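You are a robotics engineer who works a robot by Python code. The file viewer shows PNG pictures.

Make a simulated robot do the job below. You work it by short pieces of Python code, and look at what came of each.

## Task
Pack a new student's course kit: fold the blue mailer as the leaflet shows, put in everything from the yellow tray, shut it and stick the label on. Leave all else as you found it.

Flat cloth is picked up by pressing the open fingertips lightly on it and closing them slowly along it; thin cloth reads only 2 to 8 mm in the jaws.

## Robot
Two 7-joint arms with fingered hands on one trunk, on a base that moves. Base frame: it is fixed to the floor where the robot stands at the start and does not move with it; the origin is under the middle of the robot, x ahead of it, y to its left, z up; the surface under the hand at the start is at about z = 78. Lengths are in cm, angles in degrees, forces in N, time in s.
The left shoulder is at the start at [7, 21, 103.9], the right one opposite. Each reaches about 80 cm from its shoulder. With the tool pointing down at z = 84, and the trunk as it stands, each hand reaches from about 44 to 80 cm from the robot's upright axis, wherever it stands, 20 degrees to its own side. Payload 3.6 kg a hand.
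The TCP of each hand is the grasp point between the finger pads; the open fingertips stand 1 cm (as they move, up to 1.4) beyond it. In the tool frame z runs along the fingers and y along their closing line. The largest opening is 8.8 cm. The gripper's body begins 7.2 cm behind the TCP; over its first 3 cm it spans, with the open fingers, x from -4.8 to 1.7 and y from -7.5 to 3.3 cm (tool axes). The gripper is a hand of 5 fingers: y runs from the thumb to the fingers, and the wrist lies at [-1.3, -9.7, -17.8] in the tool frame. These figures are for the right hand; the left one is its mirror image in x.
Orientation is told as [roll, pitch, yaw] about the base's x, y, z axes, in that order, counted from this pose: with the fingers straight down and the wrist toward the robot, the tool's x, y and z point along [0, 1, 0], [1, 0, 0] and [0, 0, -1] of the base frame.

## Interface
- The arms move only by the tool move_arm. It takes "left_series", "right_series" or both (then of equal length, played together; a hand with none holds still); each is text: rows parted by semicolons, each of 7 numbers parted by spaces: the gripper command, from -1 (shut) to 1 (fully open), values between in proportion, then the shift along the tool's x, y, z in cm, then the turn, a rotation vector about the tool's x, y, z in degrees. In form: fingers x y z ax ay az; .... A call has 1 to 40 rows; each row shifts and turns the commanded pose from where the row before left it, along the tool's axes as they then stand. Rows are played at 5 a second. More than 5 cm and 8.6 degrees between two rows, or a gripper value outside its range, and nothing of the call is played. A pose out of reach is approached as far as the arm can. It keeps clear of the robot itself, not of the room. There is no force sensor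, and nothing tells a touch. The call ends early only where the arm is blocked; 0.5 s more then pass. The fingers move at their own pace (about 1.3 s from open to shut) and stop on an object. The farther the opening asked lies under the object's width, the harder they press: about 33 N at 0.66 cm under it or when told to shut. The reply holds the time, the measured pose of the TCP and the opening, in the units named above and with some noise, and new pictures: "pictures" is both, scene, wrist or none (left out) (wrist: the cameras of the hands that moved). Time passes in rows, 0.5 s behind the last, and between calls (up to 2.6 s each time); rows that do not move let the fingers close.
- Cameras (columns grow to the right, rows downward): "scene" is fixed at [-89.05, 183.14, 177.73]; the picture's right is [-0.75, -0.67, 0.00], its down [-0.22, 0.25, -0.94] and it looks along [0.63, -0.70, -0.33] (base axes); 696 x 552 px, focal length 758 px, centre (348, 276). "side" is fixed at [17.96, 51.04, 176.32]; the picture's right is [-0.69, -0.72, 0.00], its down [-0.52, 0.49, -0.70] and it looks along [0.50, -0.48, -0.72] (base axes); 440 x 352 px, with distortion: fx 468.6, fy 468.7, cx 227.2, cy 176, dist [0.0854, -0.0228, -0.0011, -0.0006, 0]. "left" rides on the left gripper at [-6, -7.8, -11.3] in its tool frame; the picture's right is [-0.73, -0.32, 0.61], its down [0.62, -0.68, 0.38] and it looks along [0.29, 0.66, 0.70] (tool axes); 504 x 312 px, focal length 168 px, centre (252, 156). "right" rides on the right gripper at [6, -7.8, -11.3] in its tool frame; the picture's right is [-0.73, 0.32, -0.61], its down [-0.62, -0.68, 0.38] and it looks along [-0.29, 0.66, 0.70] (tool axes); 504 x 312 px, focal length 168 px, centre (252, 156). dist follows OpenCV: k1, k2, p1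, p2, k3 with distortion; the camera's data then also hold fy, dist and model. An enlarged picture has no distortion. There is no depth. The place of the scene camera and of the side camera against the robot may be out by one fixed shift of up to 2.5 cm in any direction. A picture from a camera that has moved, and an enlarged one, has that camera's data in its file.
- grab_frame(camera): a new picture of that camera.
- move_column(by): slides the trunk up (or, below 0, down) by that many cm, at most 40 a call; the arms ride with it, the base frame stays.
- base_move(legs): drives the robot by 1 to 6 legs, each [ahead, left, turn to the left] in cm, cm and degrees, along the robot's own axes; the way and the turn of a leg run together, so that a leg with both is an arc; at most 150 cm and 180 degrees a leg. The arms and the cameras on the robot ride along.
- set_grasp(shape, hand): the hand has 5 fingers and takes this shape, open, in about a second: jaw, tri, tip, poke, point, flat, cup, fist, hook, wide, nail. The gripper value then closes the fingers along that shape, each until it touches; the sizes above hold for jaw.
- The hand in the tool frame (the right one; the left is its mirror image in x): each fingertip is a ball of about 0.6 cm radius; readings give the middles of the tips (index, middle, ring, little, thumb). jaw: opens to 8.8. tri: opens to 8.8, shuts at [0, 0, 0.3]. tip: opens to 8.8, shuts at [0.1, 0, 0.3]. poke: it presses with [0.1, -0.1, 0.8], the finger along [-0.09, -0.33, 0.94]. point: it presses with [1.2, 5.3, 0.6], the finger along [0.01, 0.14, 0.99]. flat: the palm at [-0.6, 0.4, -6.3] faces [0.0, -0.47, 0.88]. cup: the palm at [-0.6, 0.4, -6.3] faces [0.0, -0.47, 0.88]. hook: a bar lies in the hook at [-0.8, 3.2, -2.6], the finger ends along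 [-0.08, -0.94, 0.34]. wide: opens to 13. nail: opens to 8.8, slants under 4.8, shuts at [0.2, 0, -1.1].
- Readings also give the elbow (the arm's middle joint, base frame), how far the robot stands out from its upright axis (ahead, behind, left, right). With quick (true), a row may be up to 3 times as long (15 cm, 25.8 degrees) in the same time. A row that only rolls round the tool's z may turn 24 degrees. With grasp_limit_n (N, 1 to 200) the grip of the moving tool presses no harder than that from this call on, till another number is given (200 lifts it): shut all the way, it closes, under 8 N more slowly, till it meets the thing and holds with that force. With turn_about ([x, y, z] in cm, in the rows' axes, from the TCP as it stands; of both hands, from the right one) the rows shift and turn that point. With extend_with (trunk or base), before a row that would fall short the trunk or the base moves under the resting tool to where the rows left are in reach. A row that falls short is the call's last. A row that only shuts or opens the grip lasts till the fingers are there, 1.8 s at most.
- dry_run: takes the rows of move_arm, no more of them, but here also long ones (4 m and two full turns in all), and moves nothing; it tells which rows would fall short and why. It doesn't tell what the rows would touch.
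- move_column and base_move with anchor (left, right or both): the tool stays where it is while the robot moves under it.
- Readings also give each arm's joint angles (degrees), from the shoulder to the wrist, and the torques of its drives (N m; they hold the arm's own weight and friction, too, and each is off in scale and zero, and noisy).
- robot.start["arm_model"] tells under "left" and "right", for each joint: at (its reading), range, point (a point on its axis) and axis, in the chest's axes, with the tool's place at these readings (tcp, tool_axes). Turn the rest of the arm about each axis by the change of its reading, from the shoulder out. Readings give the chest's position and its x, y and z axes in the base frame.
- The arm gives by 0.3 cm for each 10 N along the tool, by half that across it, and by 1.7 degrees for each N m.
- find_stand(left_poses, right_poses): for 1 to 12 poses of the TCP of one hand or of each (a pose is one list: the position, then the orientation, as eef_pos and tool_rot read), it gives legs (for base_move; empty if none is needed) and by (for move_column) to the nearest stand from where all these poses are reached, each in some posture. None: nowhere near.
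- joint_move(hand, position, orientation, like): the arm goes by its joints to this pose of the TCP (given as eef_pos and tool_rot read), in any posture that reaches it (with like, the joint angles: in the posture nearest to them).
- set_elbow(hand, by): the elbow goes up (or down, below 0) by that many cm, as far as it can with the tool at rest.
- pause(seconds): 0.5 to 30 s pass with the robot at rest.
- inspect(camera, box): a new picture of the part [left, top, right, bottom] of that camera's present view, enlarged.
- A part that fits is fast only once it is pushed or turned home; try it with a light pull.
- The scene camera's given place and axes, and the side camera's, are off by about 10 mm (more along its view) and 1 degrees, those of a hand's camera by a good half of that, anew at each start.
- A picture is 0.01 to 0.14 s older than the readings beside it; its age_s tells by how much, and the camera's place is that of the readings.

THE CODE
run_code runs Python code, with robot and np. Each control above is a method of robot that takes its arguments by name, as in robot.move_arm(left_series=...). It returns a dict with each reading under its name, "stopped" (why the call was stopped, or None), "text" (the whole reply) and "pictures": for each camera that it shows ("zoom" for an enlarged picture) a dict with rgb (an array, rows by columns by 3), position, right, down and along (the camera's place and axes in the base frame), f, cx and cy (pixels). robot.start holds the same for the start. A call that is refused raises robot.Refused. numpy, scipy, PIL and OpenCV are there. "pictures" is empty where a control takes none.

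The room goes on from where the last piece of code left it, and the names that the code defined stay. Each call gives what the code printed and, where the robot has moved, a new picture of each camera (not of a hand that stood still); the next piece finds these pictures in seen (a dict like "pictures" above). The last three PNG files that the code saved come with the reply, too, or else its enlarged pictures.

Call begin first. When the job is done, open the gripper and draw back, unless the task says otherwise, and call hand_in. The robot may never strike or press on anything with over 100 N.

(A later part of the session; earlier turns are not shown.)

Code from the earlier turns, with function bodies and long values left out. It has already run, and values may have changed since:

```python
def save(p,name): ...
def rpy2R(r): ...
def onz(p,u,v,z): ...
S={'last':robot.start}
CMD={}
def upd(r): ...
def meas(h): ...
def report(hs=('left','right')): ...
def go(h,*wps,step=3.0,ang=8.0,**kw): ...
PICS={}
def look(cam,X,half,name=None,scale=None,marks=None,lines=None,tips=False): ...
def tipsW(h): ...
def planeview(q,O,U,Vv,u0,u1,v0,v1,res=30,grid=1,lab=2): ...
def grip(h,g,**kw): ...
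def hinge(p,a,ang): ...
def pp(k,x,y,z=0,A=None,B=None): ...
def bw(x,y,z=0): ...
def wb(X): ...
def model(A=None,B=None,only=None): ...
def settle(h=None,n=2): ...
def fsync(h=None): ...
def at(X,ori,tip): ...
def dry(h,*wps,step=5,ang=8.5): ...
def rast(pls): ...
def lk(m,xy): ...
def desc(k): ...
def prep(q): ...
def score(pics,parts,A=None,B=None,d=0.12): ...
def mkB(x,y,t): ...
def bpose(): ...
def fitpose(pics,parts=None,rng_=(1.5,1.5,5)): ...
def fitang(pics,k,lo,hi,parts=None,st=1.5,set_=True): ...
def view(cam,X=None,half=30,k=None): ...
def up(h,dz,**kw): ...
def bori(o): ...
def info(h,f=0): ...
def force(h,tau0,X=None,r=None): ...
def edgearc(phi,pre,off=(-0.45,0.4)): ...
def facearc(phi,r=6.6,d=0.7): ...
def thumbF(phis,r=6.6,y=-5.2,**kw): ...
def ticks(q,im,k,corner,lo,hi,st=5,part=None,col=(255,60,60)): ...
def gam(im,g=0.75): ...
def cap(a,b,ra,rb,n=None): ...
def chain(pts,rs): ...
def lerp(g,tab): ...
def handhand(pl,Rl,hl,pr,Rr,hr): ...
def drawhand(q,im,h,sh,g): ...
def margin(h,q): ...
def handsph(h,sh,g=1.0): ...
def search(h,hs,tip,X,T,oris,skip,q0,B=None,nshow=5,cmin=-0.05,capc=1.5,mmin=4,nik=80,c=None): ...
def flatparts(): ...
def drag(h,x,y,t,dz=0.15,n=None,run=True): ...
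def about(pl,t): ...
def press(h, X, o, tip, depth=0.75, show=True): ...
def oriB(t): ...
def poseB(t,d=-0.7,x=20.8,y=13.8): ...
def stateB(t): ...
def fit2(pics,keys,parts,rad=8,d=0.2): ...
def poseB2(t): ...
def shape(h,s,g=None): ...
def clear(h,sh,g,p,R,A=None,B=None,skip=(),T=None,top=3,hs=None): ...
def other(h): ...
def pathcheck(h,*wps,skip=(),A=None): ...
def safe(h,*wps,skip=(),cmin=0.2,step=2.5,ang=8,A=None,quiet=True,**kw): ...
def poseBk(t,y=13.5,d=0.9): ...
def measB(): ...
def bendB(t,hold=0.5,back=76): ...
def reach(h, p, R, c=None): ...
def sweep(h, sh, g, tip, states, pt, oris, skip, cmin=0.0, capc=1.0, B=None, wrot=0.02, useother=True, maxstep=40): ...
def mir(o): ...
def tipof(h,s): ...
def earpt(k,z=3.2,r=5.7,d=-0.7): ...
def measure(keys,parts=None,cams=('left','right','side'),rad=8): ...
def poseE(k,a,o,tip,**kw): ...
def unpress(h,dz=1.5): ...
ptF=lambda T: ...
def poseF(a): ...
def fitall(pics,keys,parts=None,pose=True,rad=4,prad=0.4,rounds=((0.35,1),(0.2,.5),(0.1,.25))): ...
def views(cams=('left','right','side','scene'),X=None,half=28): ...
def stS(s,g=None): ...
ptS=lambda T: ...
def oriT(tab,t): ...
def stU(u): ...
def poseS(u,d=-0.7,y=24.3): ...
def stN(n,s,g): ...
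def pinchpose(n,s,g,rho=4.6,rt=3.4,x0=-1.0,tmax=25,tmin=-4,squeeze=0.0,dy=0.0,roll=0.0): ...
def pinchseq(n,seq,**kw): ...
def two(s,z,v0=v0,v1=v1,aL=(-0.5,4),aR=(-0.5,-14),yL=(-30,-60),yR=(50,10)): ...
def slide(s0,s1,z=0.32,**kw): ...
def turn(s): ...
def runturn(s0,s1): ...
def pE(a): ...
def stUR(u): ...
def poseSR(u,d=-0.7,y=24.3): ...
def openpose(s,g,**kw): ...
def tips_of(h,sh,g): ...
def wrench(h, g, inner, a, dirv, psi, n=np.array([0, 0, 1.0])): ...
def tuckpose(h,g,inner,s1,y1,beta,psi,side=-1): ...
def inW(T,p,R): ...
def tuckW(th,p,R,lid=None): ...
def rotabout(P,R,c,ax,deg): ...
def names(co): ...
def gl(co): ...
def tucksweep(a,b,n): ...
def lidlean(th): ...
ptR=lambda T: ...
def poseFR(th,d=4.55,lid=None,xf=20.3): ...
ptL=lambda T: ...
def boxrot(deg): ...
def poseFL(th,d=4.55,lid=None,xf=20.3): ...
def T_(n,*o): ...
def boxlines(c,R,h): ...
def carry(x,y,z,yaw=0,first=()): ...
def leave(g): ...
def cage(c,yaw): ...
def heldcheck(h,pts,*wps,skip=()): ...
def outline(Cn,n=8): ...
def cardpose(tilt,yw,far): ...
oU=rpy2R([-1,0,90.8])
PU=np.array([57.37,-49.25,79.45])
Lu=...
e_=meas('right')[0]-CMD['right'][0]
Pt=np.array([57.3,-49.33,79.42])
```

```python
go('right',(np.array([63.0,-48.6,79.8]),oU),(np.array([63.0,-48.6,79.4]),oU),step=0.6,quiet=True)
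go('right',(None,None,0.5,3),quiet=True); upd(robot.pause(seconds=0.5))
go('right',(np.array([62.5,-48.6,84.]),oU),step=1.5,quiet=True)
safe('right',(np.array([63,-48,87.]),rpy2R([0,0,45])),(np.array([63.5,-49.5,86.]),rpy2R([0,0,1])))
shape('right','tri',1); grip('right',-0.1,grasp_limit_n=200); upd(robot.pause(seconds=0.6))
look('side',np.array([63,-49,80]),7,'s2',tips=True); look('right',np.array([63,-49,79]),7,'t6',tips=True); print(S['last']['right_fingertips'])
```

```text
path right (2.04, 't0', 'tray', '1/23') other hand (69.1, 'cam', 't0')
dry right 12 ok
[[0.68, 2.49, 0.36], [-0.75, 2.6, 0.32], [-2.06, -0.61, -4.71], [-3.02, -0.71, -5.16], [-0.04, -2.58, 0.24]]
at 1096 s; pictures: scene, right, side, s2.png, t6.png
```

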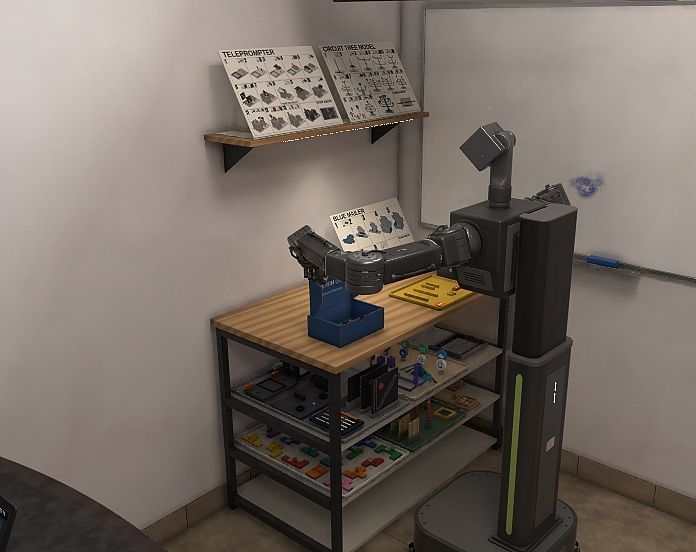

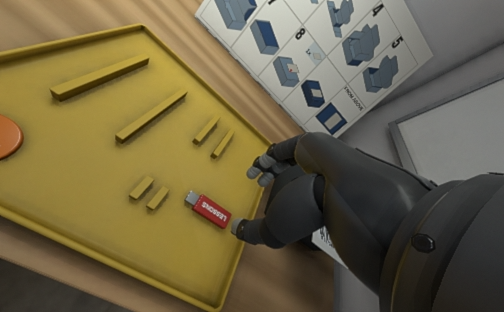

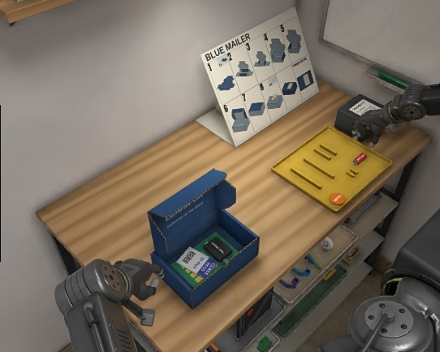

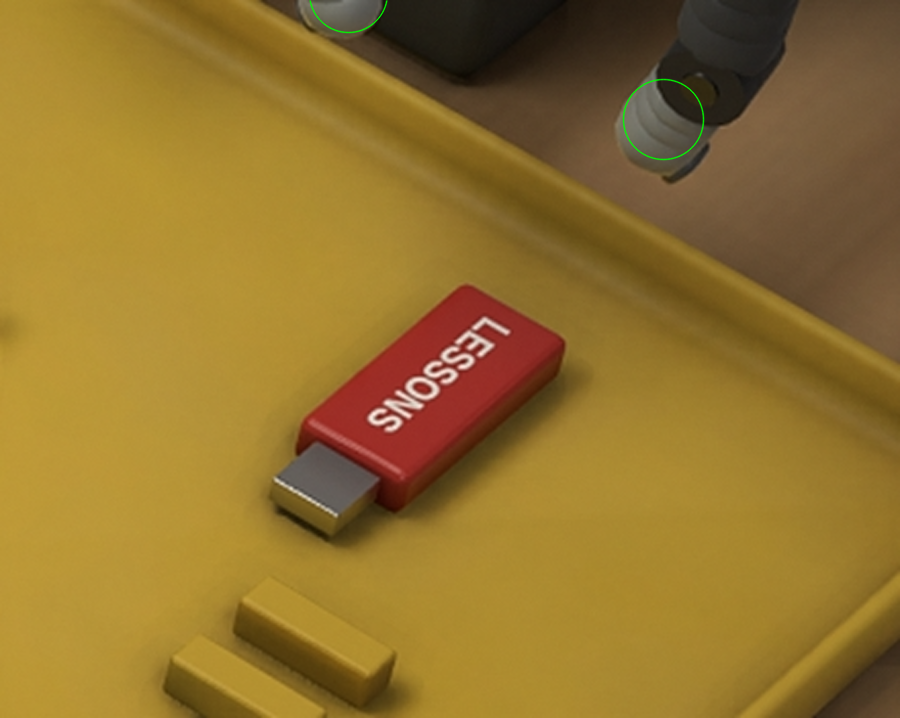

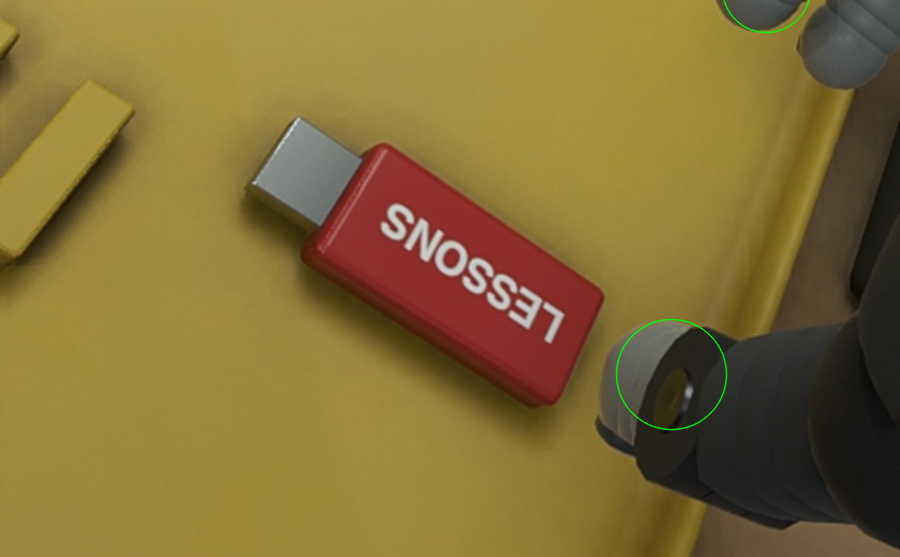

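```python
cs=np.array([onz(PICS['t6'],*uv,79.4) for uv in [(386,143),(604,296),(557,400),(313,245)]]); cU=cs.mean(0); d_=cs[0]+cs[3]-cs[1]-cs[2]; yU=np.degrees(np.arctan2(d_[1],d_[0]))-90; print(cs.round(2),cU,yU)
oU=rpy2R([0,-1,yU]); Pt=np.array([cU[0],cU[1]+0.2,79.42])
go('right',(Pt+[0,0,2.5],oU),quiet=True); upd(robot.pause(seconds=0.5)); e_=meas('right')[0]-CMD['right'][0]
go('right',(Pt-e_*[1,1,0],oU),step=0.6,quiet=True); report(('right',)); print(tipsW('right').round(2))
if meas('right')[0][2]<79.7:
    go('right',(None,None,-0.8,5),quiet=True,grasp_limit_n=8); upd(robot.pause(seconds=0.8)); report(('right',)); print(tipsW('right').round(2))
    go('right',(CMD['right'][0]+[0,0.3,4.2],None),step=0.8,quiet=True); report(('right',))
look('side',Pt+[0,0,3],7,'b',tips=True); look('right',Pt+[0,0,4],6,'c',tips=True)
```

```text
[[ 63.99 -46.89  79.4 ]
 [ 64.03 -51.32  79.4 ]
 [ 62.26 -51.34  79.4 ]
 [ 62.14 -46.81  79.4 ]] [ 63.1  -49.09  79.4 ] 0.9480423418193311
right pos [ 63.03 -49.04  79.52] rpy [-0.1 -0.5  0.9] w 3.78 err [-0.02 -0.02  0.1 ] aerr 0.5 q [84, 75, -125, 89, 56, -15, 42]
[[ 65.51 -48.32  79.18]
 [ 65.64 -49.75  79.22]
 [ 62.41 -51.1   84.23]
 [ 62.32 -52.06  84.68]
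 [ 60.45 -49.12  79.26]]
right pos [ 63.05 -49.06  79.48] rpy [-0.1 -0.5  0.9] w 1.96 err [ 0.   -0.04  0.06] aerr 0.5 q [84, 75, -125, 89, 56, -15, 42]
[[ 64.61 -48.35  79.18]
 [ 64.74 -49.72  79.22]
 [ 62.66 -51.19  84.99]
 [ 62.62 -52.17  85.47]
 [ 61.77 -48.89  79.31]]
right pos [ 63.14 -48.63  83.55] rpy [-0.1 -0.5  1. ] w 1.94 err [ 0.09  0.09 -0.07] aerr 0.5 q [91, 80, -124, 94, 63, -22, 34]
at 1104 s; pictures: scene, right, side, b.png, c.png
```

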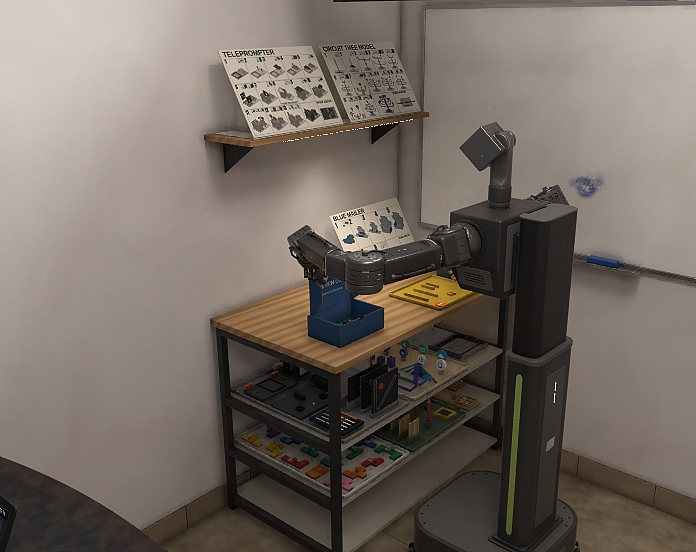

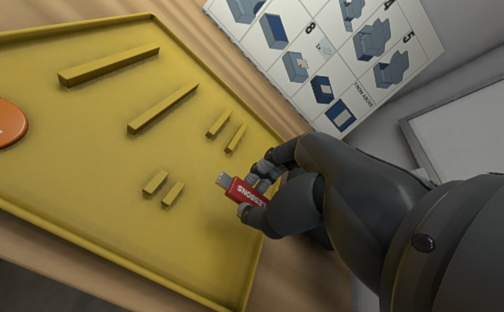

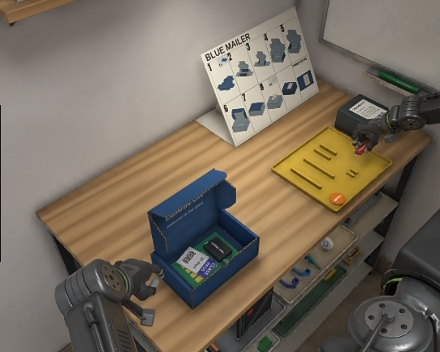

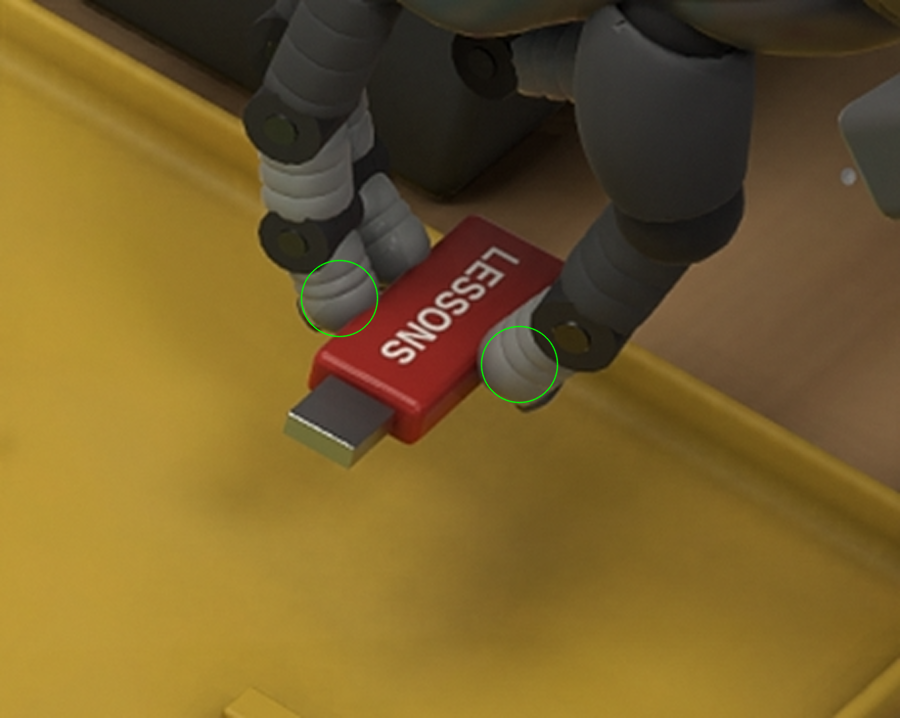

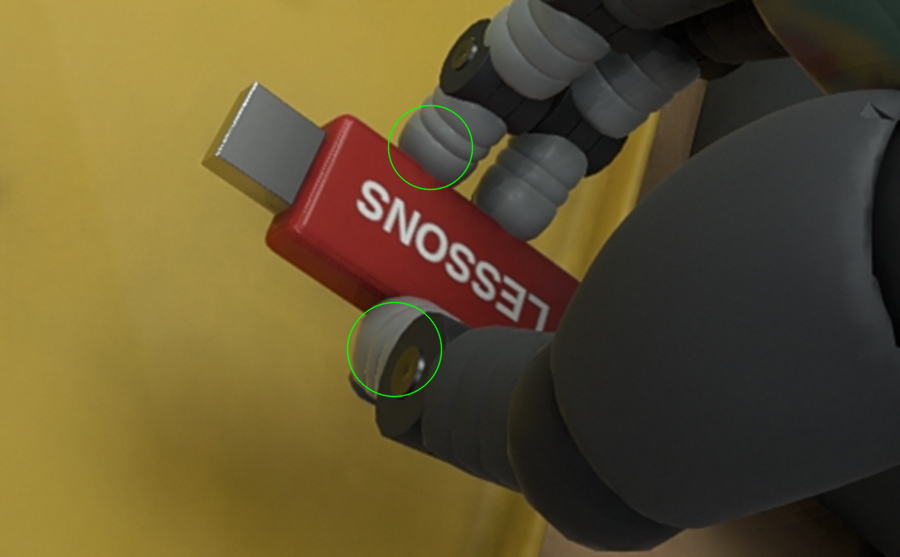

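```python
carry(2.2,2.7,2.3,first=[(np.array([63,-30,86.]),rpy2R([0,0,10]))])
look('side',bw(0,1,3),12,'a',tips=True)
leave(-0.3)
look('side',bw(0,0,2),13,'b',tips=True)
```

```text
path right (0.82, 'f1', 'B', '111/111') other hand (7.5, 'cam', 't0')
dry right 18 ok
right pos [70.13 11.57 80.66] rpy [-0.1  0.4  0.2] w 2.03 err [ 0.1  -0.04 -0.03] aerr 0.5 q [66, -11, -96, 55, 33, -66, 82]
[[ 3.7   3.29  2.11]
 [ 3.78  1.81  2.08]
 [ 1.8   0.35  7.91]
 [ 1.75 -0.63  8.39]
 [ 0.96  2.52  2.35]]
path right (-0.15, 'f1', 'B', '3/29') other hand (7.8, 'cam', 't0')
at 1118 s; pictures: scene, right, side, a.png, b.png
```

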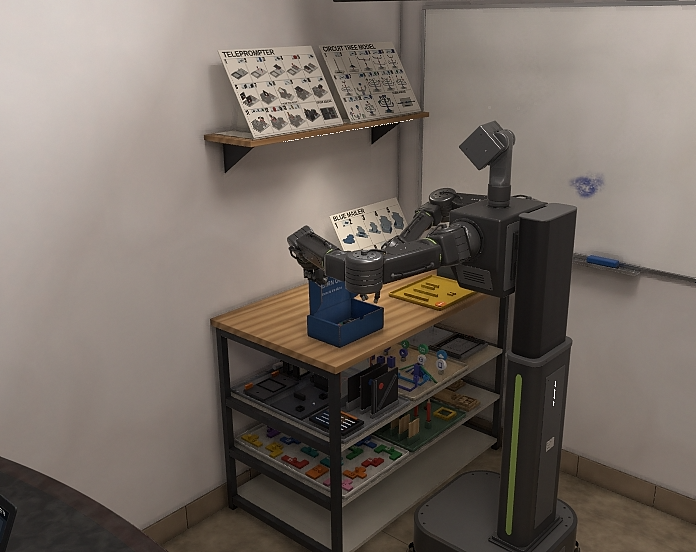

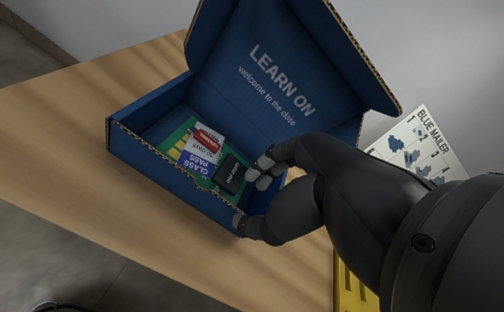

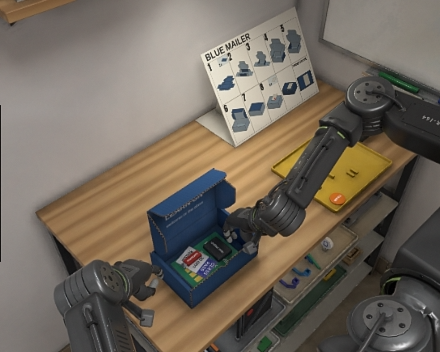

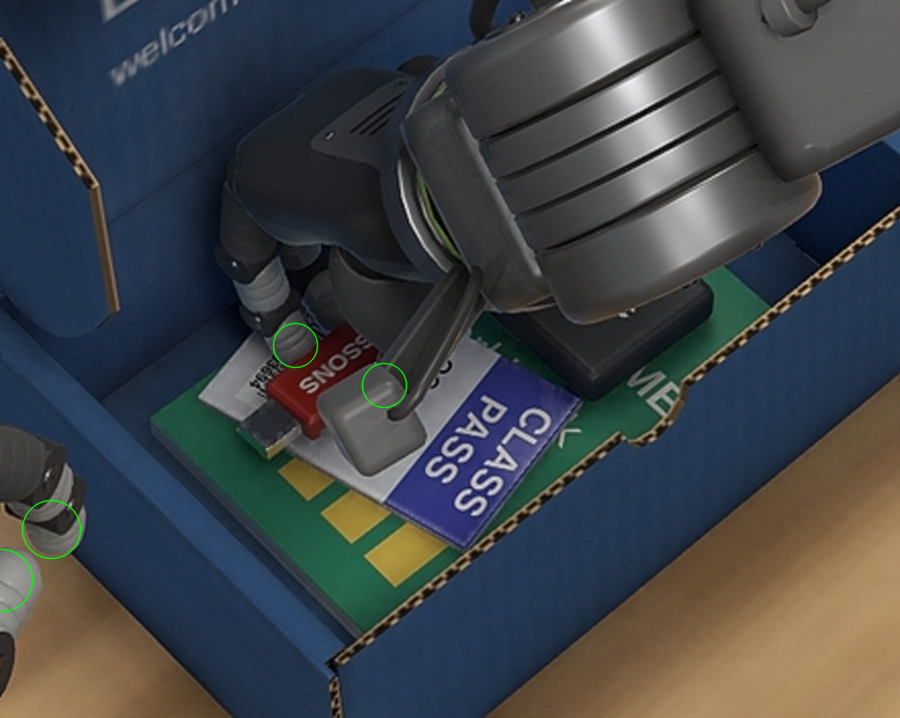

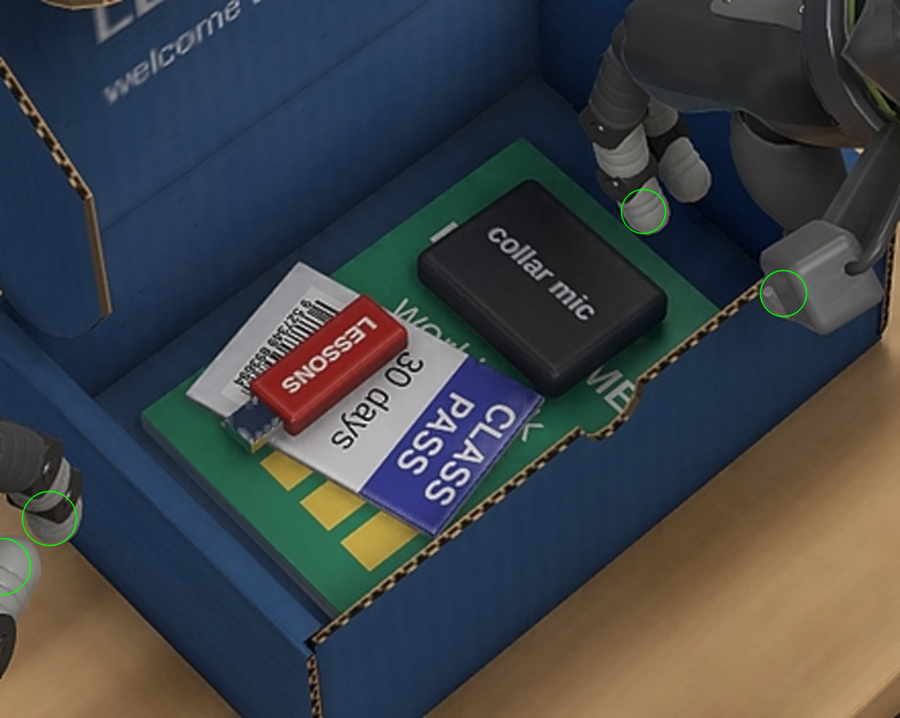

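```python
oB=rpy2R([0,0,90]); cB=np.array([58.2,-31.4,78.9])
safe('right',(np.array([60,-16,90.]),rpy2R([0,0,30])),(np.array([61,-35,86.]),oB))
shape('right','nail',1); grip('right',0.2,grasp_limit_n=200); upd(robot.pause(seconds=0.7)); print(S['last']['right_gripper_width'],S['last']['right_fingertips'])
look('side',cB,6,'s2',tips=True); look('right',cB,6,'t6',tips=True)
a=planeview(PICS['t6'],[0,0,78.9],[0,-1,0],[-1,0,0],27,36,-62,-54,res=80,grid=1,lab=1)
b=planeview(PICS['s2'],[0,0,78.9],[0,-1,0],[-1,0,0],27,36,-62,-54,res=80,grid=1,lab=1)
save(np.hstack([a,b]),'a.png')
```

```text
path right (3.47, 'f1', 'fR', '11/60') other hand (15.9, 'cam', 't0')
dry right 13 ok
5.33 [[-0.03, 3.33, -0.75], [-0.7, -0.32, -3.9], [-2.12, -0.55, -4.55], [-3.2, -0.71, -5.25], [-0.02, -3.33, -0.74]]
at 1126 s; pictures: scene, right, side, s2.png, t6.png, a.png
```

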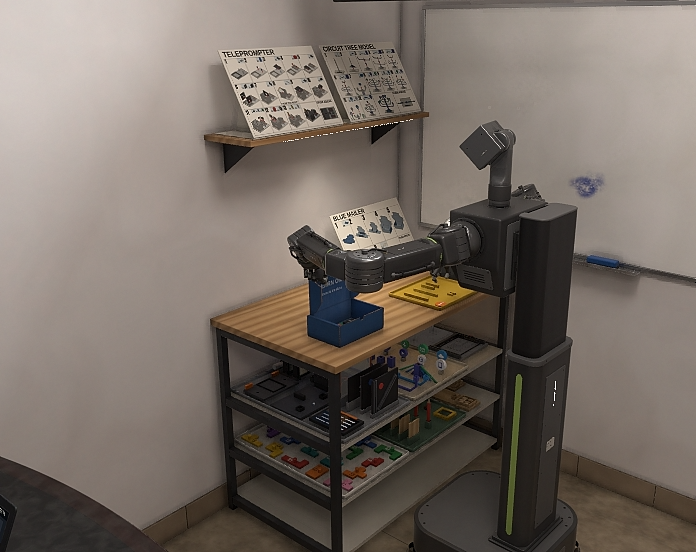

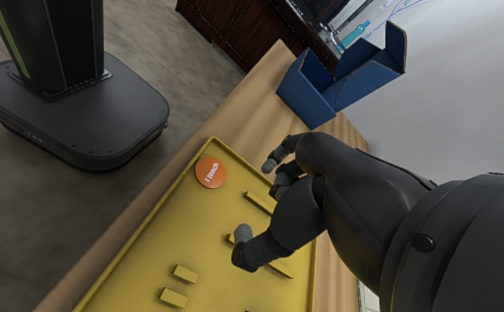

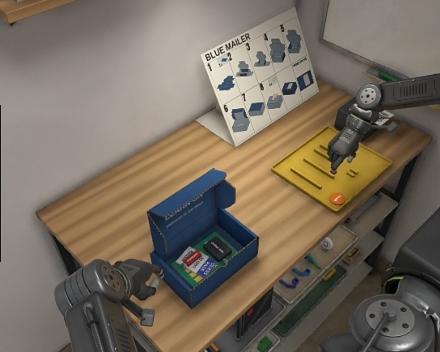

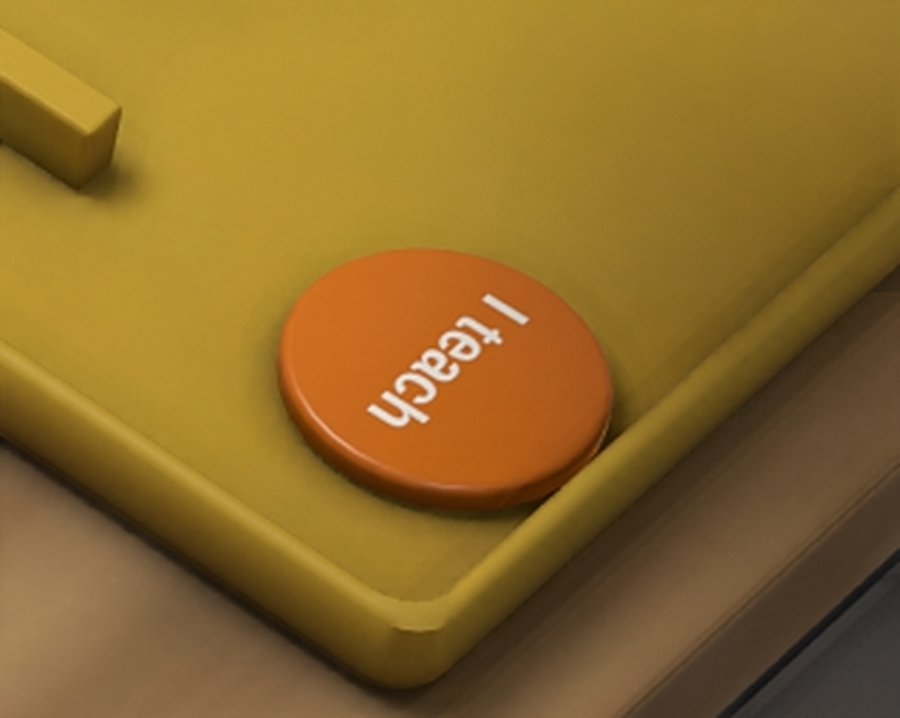

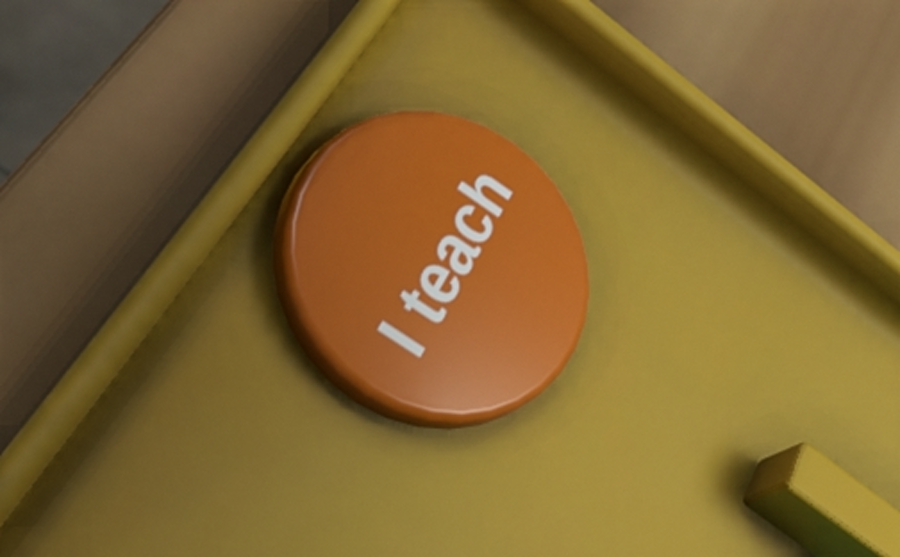

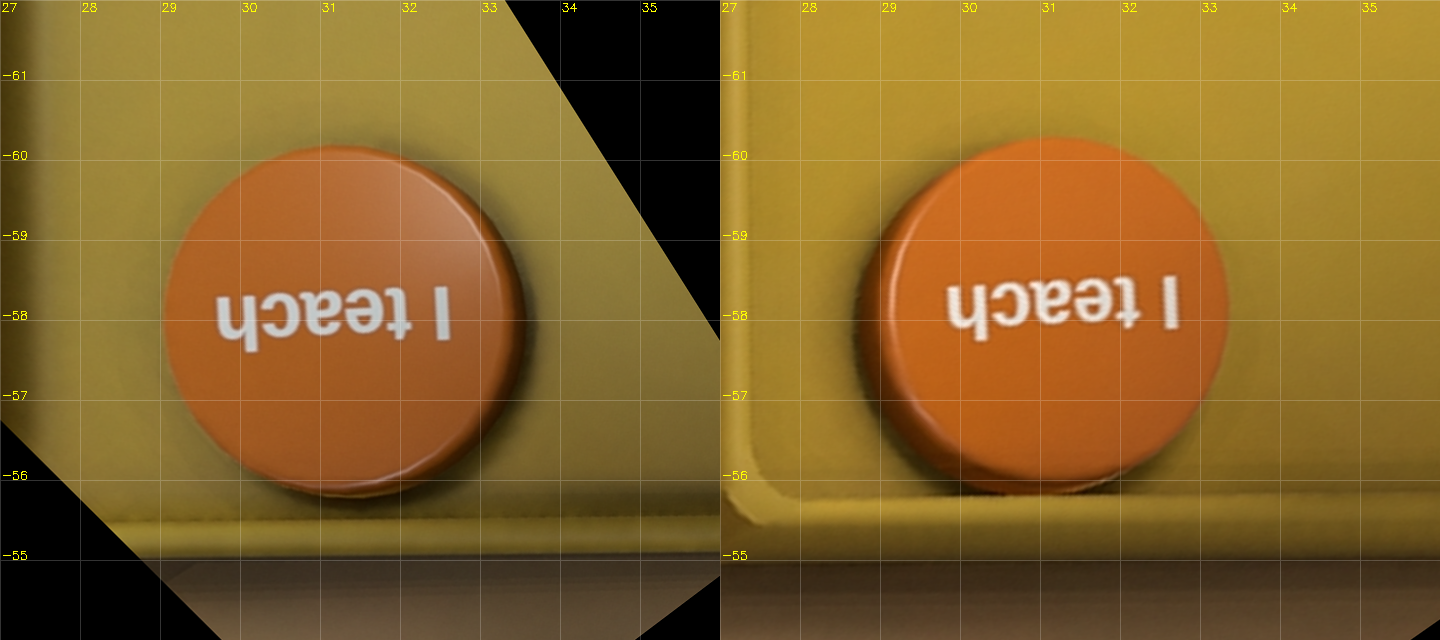

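```python
grip('right',0.6); upd(robot.pause(seconds=0.7)); ft=np.array(S['last']['right_fingertips']); print(ft.tolist()); tI=ft[0]
oD=rpy2R([0,4,90]); X0=np.array([57.75,-28.15,79.12])
go('right',at(X0+[0,0,2.5],oD,tI),quiet=True); upd(robot.pause(seconds=0.5)); e_=meas('right')[0]-CMD['right'][0]
go('right',at(X0-e_*[1,1,0],oD,tI),step=0.6,quiet=True); print(tipsW('right').round(2)); report(('right',))
if tipsW('right')[0][2]<79.35:
    P=CMD['right'][0]; go('right',(P+[0.25,-2.3,0],None),step=0.4,quiet=True); go('right',(P+[0.25,-2.0,0.2],None),(P+[0.25,-2.0,2],None),step=0.8,quiet=True)
go('right',(np.array([61,-37,85.]),oB,0.2),quiet=True); upd(robot.pause(seconds=0.6))
cB=np.array([58.4,-33.2,78.9]); look('side',cB,6,'s2',tips=True); look('right',cB,6,'t6',tips=True)
a=planeview(PICS['t6'],[0,0,78.9],[0,-1,0],[-1,0,0],29,38,-63,-55,res=80,grid=1,lab=1)
b=planeview(PICS['s2'],[0,0,78.9],[0,-1,0],[-1,0,0],29,38,-63,-55,res=80,grid=1,lab=1)
save(np.hstack([a,b]),'a.png')
```

```text
[[0.04, 4.13, 0.32], [-0.7, -0.32, -3.9], [-2.12, -0.55, -4.55], [-3.2, -0.71, -5.25], [-0.05, -4.28, 0.18]]
[[ 57.83 -28.33  79.17]
 [ 58.58 -32.49  83.68]
 [ 60.   -32.68  84.33]
 [ 61.08 -32.8   85.03]
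 [ 57.88 -36.71  79.88]]
right pos [ 57.85 -32.43  79.77] rpy [ 0.4  3.9 89.7] w 7.06 err [ 0.02 -0.01  0.04] aerr 0.5 q [81, 63, -117, 90, 127, -45, -88]
at 1135 s; pictures: scene, right, side, s2.png, t6.png, a.png
```

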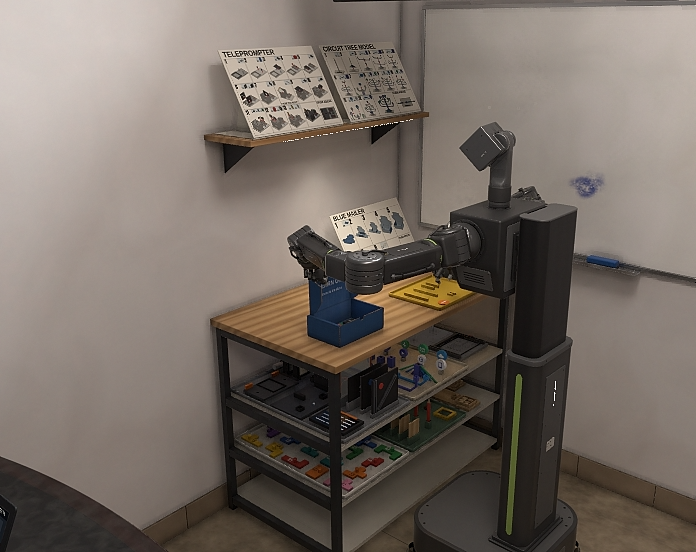

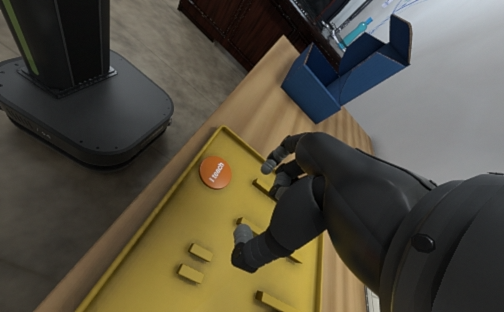

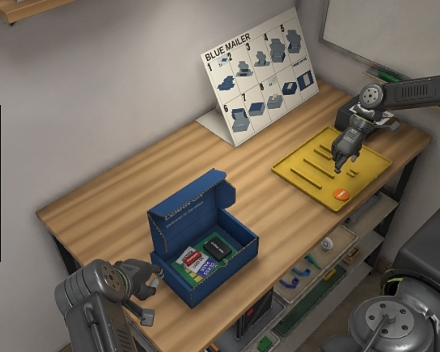

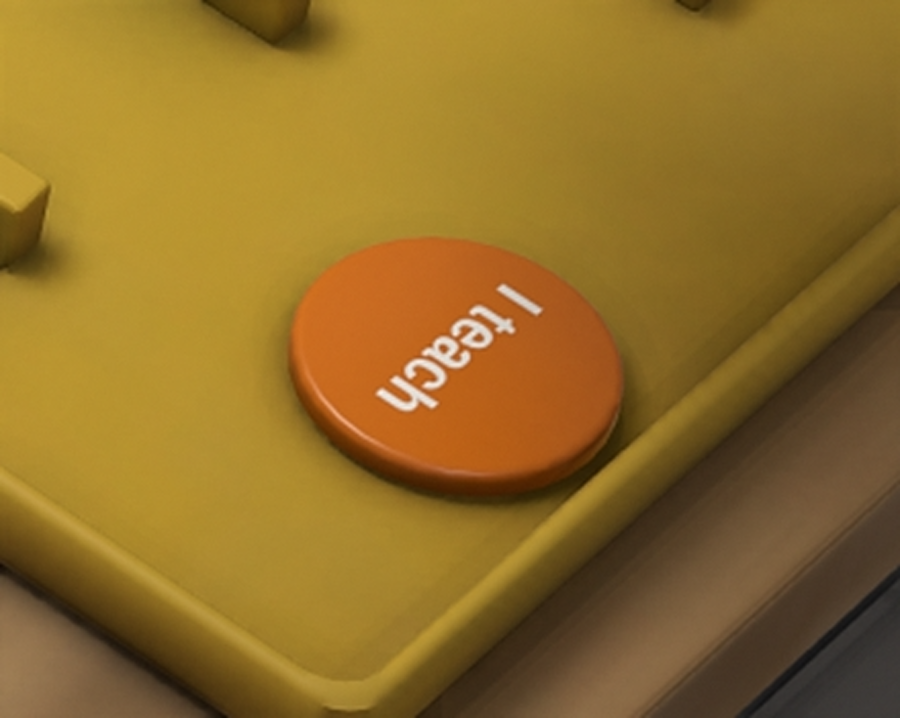

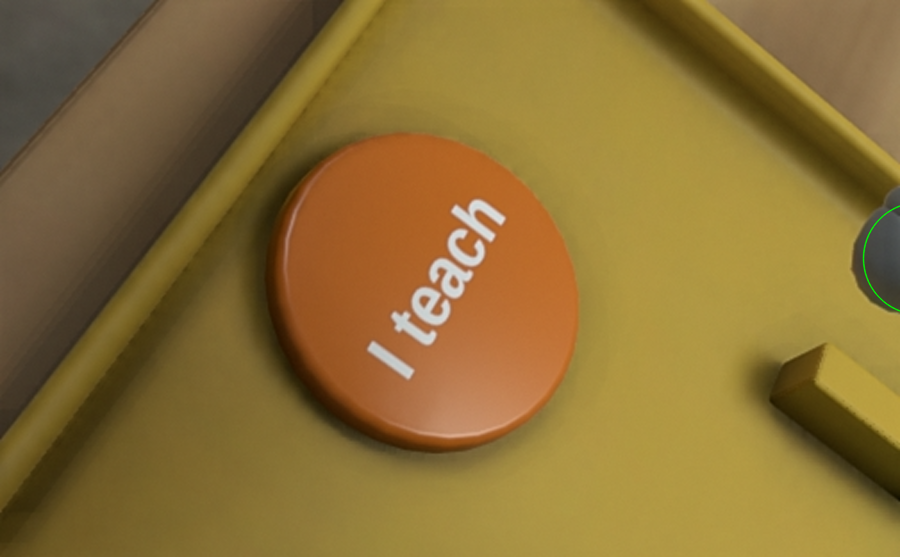

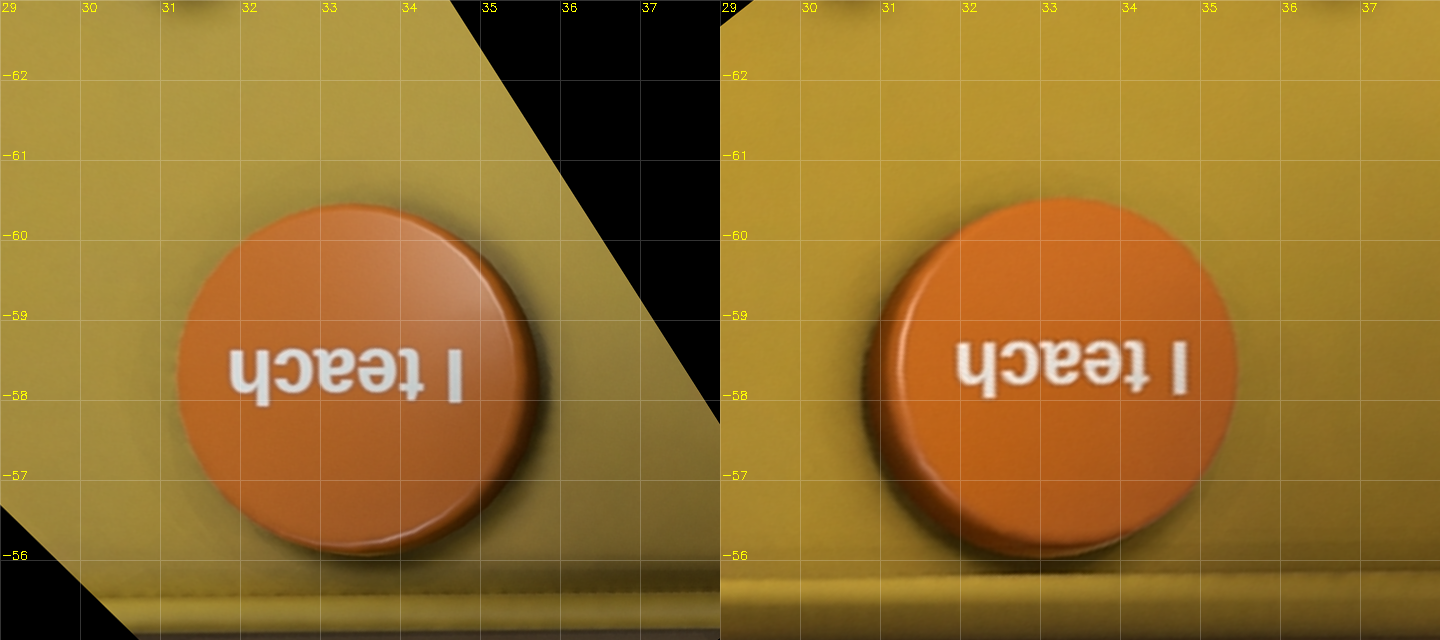

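```python
cB=np.array([58.32,-33.37,78.7]); grip('right',0.13); upd(robot.pause(seconds=0.6)); ft=np.array(S['last']['right_fingertips']); print(S['last']['right_gripper_width'],ft.tolist())
mt=(ft[0]+ft[4])/2; X0=np.array([cB[0],cB[1],78.5+0.6])
go('right',at(X0+[0,0,2],oB,mt),quiet=True); upd(robot.pause(seconds=0.5)); e_=meas('right')[0]-CMD['right'][0]; print(e_.round(2))
go('right',at(X0-e_+[0,0,0.4],oB,mt),step=0.6,quiet=True); print(tipsW('right').round(2)); e_=meas('right')[0]-CMD['right'][0]
look('side',cB+[0,0,1],5,'a',tips=True)
go('right',at(X0-e_-[0,0,0.3],oB,mt),step=0.3,quiet=True); print(tipsW('right').round(2)); report(('right',))
go('right',(None,None,-1,1),quiet=True,grasp_limit_n=5); upd(robot.pause(seconds=0.5)); report(('right',)); print(tipsW('right').round(2))
go('right',(CMD['right'][0]+[0,0,2.4],None),step=0.8,quiet=True); report(('right',)); print(S['last']['right_fingertips'])
look('side',cB+[0,0,2.5],5,'b',tips=True); look('right',cB+[0,0,2.2],5,'c',tips=True)
```

```text
4.96 [[0.0, 2.95, -1.01], [-0.78, -0.28, -4.06], [-2.0, -0.64, -4.66], [-3.08, -0.71, -5.13], [-0.05, -3.1, -0.97]]
[-0.04  0.23 -0.14]
[[ 58.32 -30.29  79.57]
 [ 59.11 -33.52  82.62]
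 [ 60.34 -33.88  83.21]
 [ 61.42 -33.95  83.67]
 [ 58.35 -36.34  79.54]]
[[ 58.34 -30.39  79.13]
 [ 59.18 -33.74  82.22]
 [ 60.4  -34.1   82.81]
 [ 61.48 -34.17  83.27]
 [ 58.29 -36.75  79.17]]
right pos [ 58.37 -33.47  78.16] rpy [ 0.4  0.2 89.9] w 4.93 err [0.04 0.11 0.27] aerr 0.5 q [76, 62, -115, 83, 136, -48, -99]
right pos [ 58.45 -33.38  77.87] rpy [ 0.5  0.  89.8] w 4.06 err [ 0.12  0.2  -0.02] aerr 0.5 q [76, 62, -115, 82, 136, -48, -99]
[[ 58.4  -30.67  78.99]
 [ 59.17 -33.7   82.28]
 [ 60.66 -33.98  82.85]
 [ 61.53 -34.15  83.33]
 [ 58.45 -35.87  79.05]]
right pos [ 58.47 -33.58  80.14] rpy [ 0.4  0.1 89.9] w 3.8 err [ 0.14  0.   -0.15] aerr 0.4 q [81, 64, -117, 86, 135, -49, -96]
[[0.09, 2.43, -1.04], [-0.66, -0.29, -4.6], [-2.13, -0.47, -5.16], [-3.19, -0.6, -5.64], [0.09, -2.49, -1.14]]
at 1143 s; pictures: scene, right, side, a.png, b.png, c.png
```

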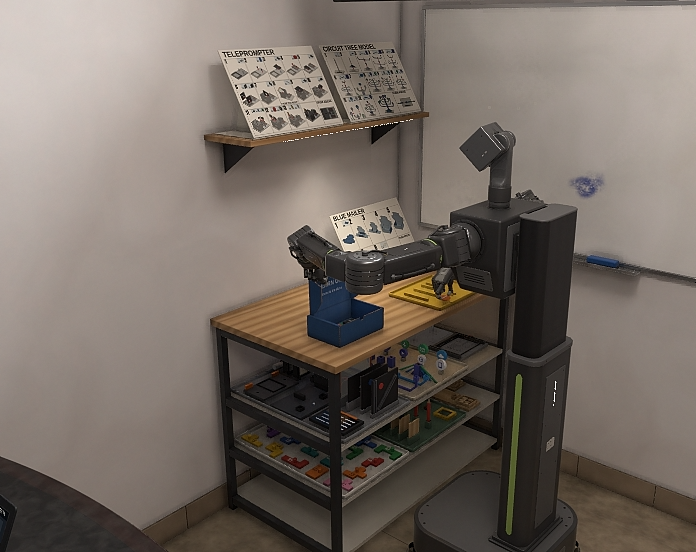

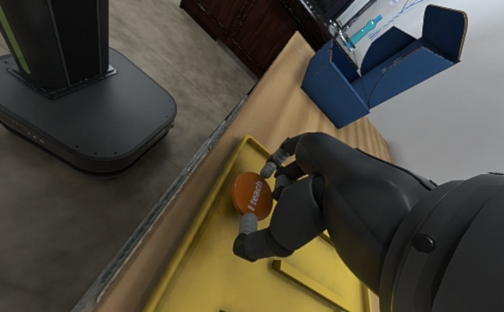

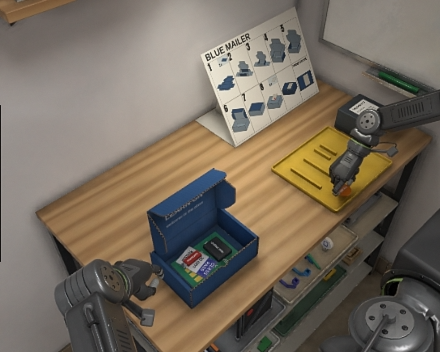

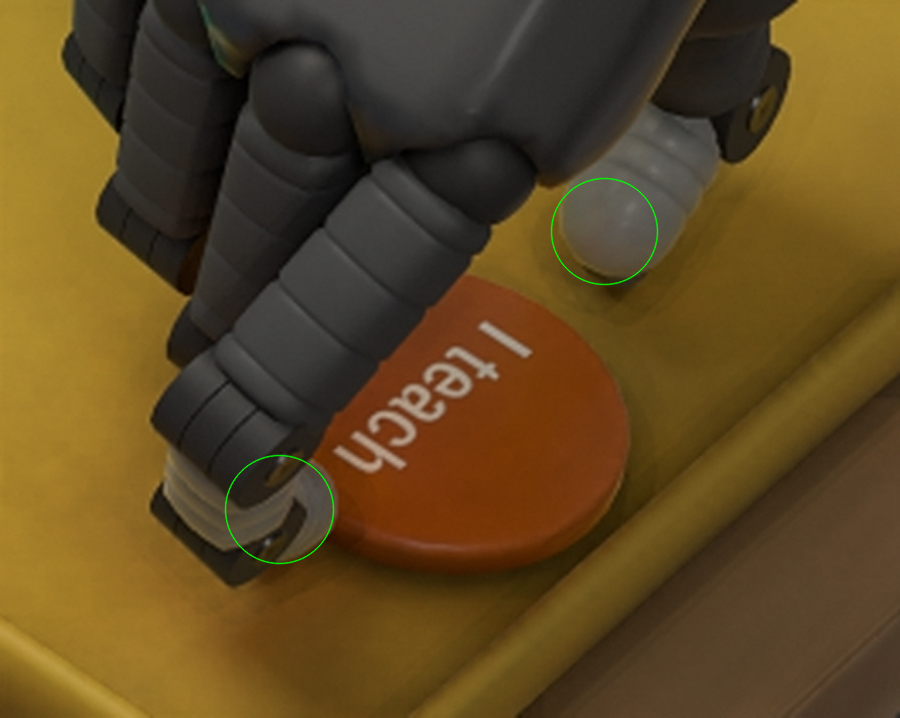

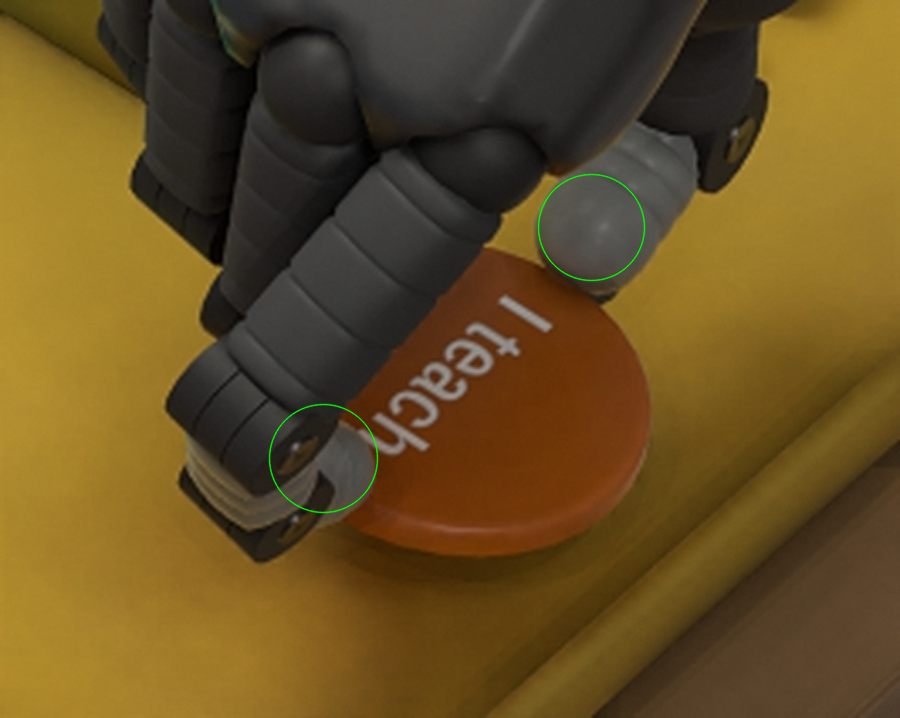

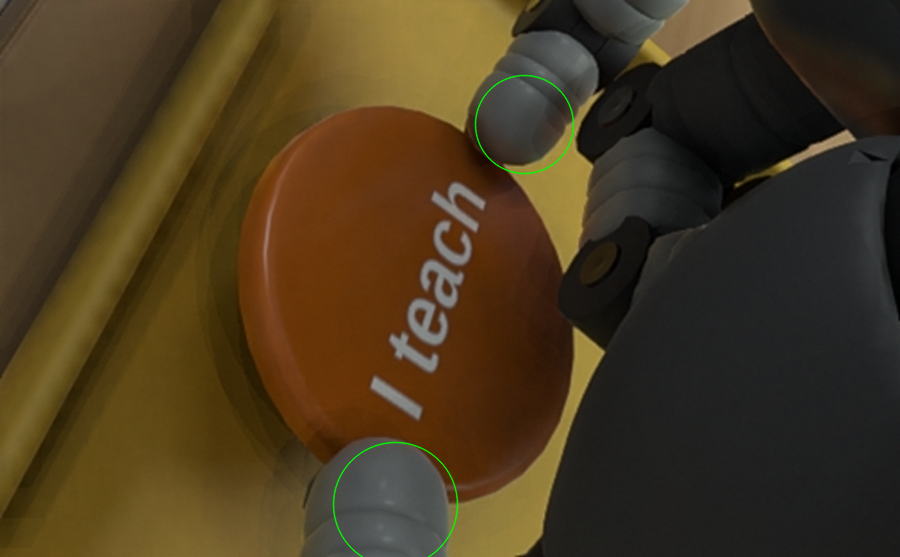

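```python
go('right',(CMD['right'][0]+[1.5,0,0],None),step=0.8,quiet=True)
for i in range(4):
    upd(robot.pause(seconds=1.5)); ft=S['last']['right_fingertips']; print(S['last']['right_gripper_width'],ft[0],ft[4])
Pm=meas('right')[0]; look('side',Pm+[0,0,1],5,'b',tips=True); look('right',Pm+[0,0,0.7],5,'c',tips=True); look('left',Pm+[0,0,1],6,'a',tips=True)
```

```text
3.78 [0.09, 2.43, -1.04] [0.09, -2.49, -1.14]
3.78 [0.09, 2.43, -1.04] [0.09, -2.49, -1.14]
3.78 [0.09, 2.43, -1.04] [0.09, -2.49, -1.14]
3.78 [0.09, 2.43, -1.04] [0.09, -2.49, -1.14]
at 1150 s; pictures: scene, right, side, b.png, c.png, a.png
```

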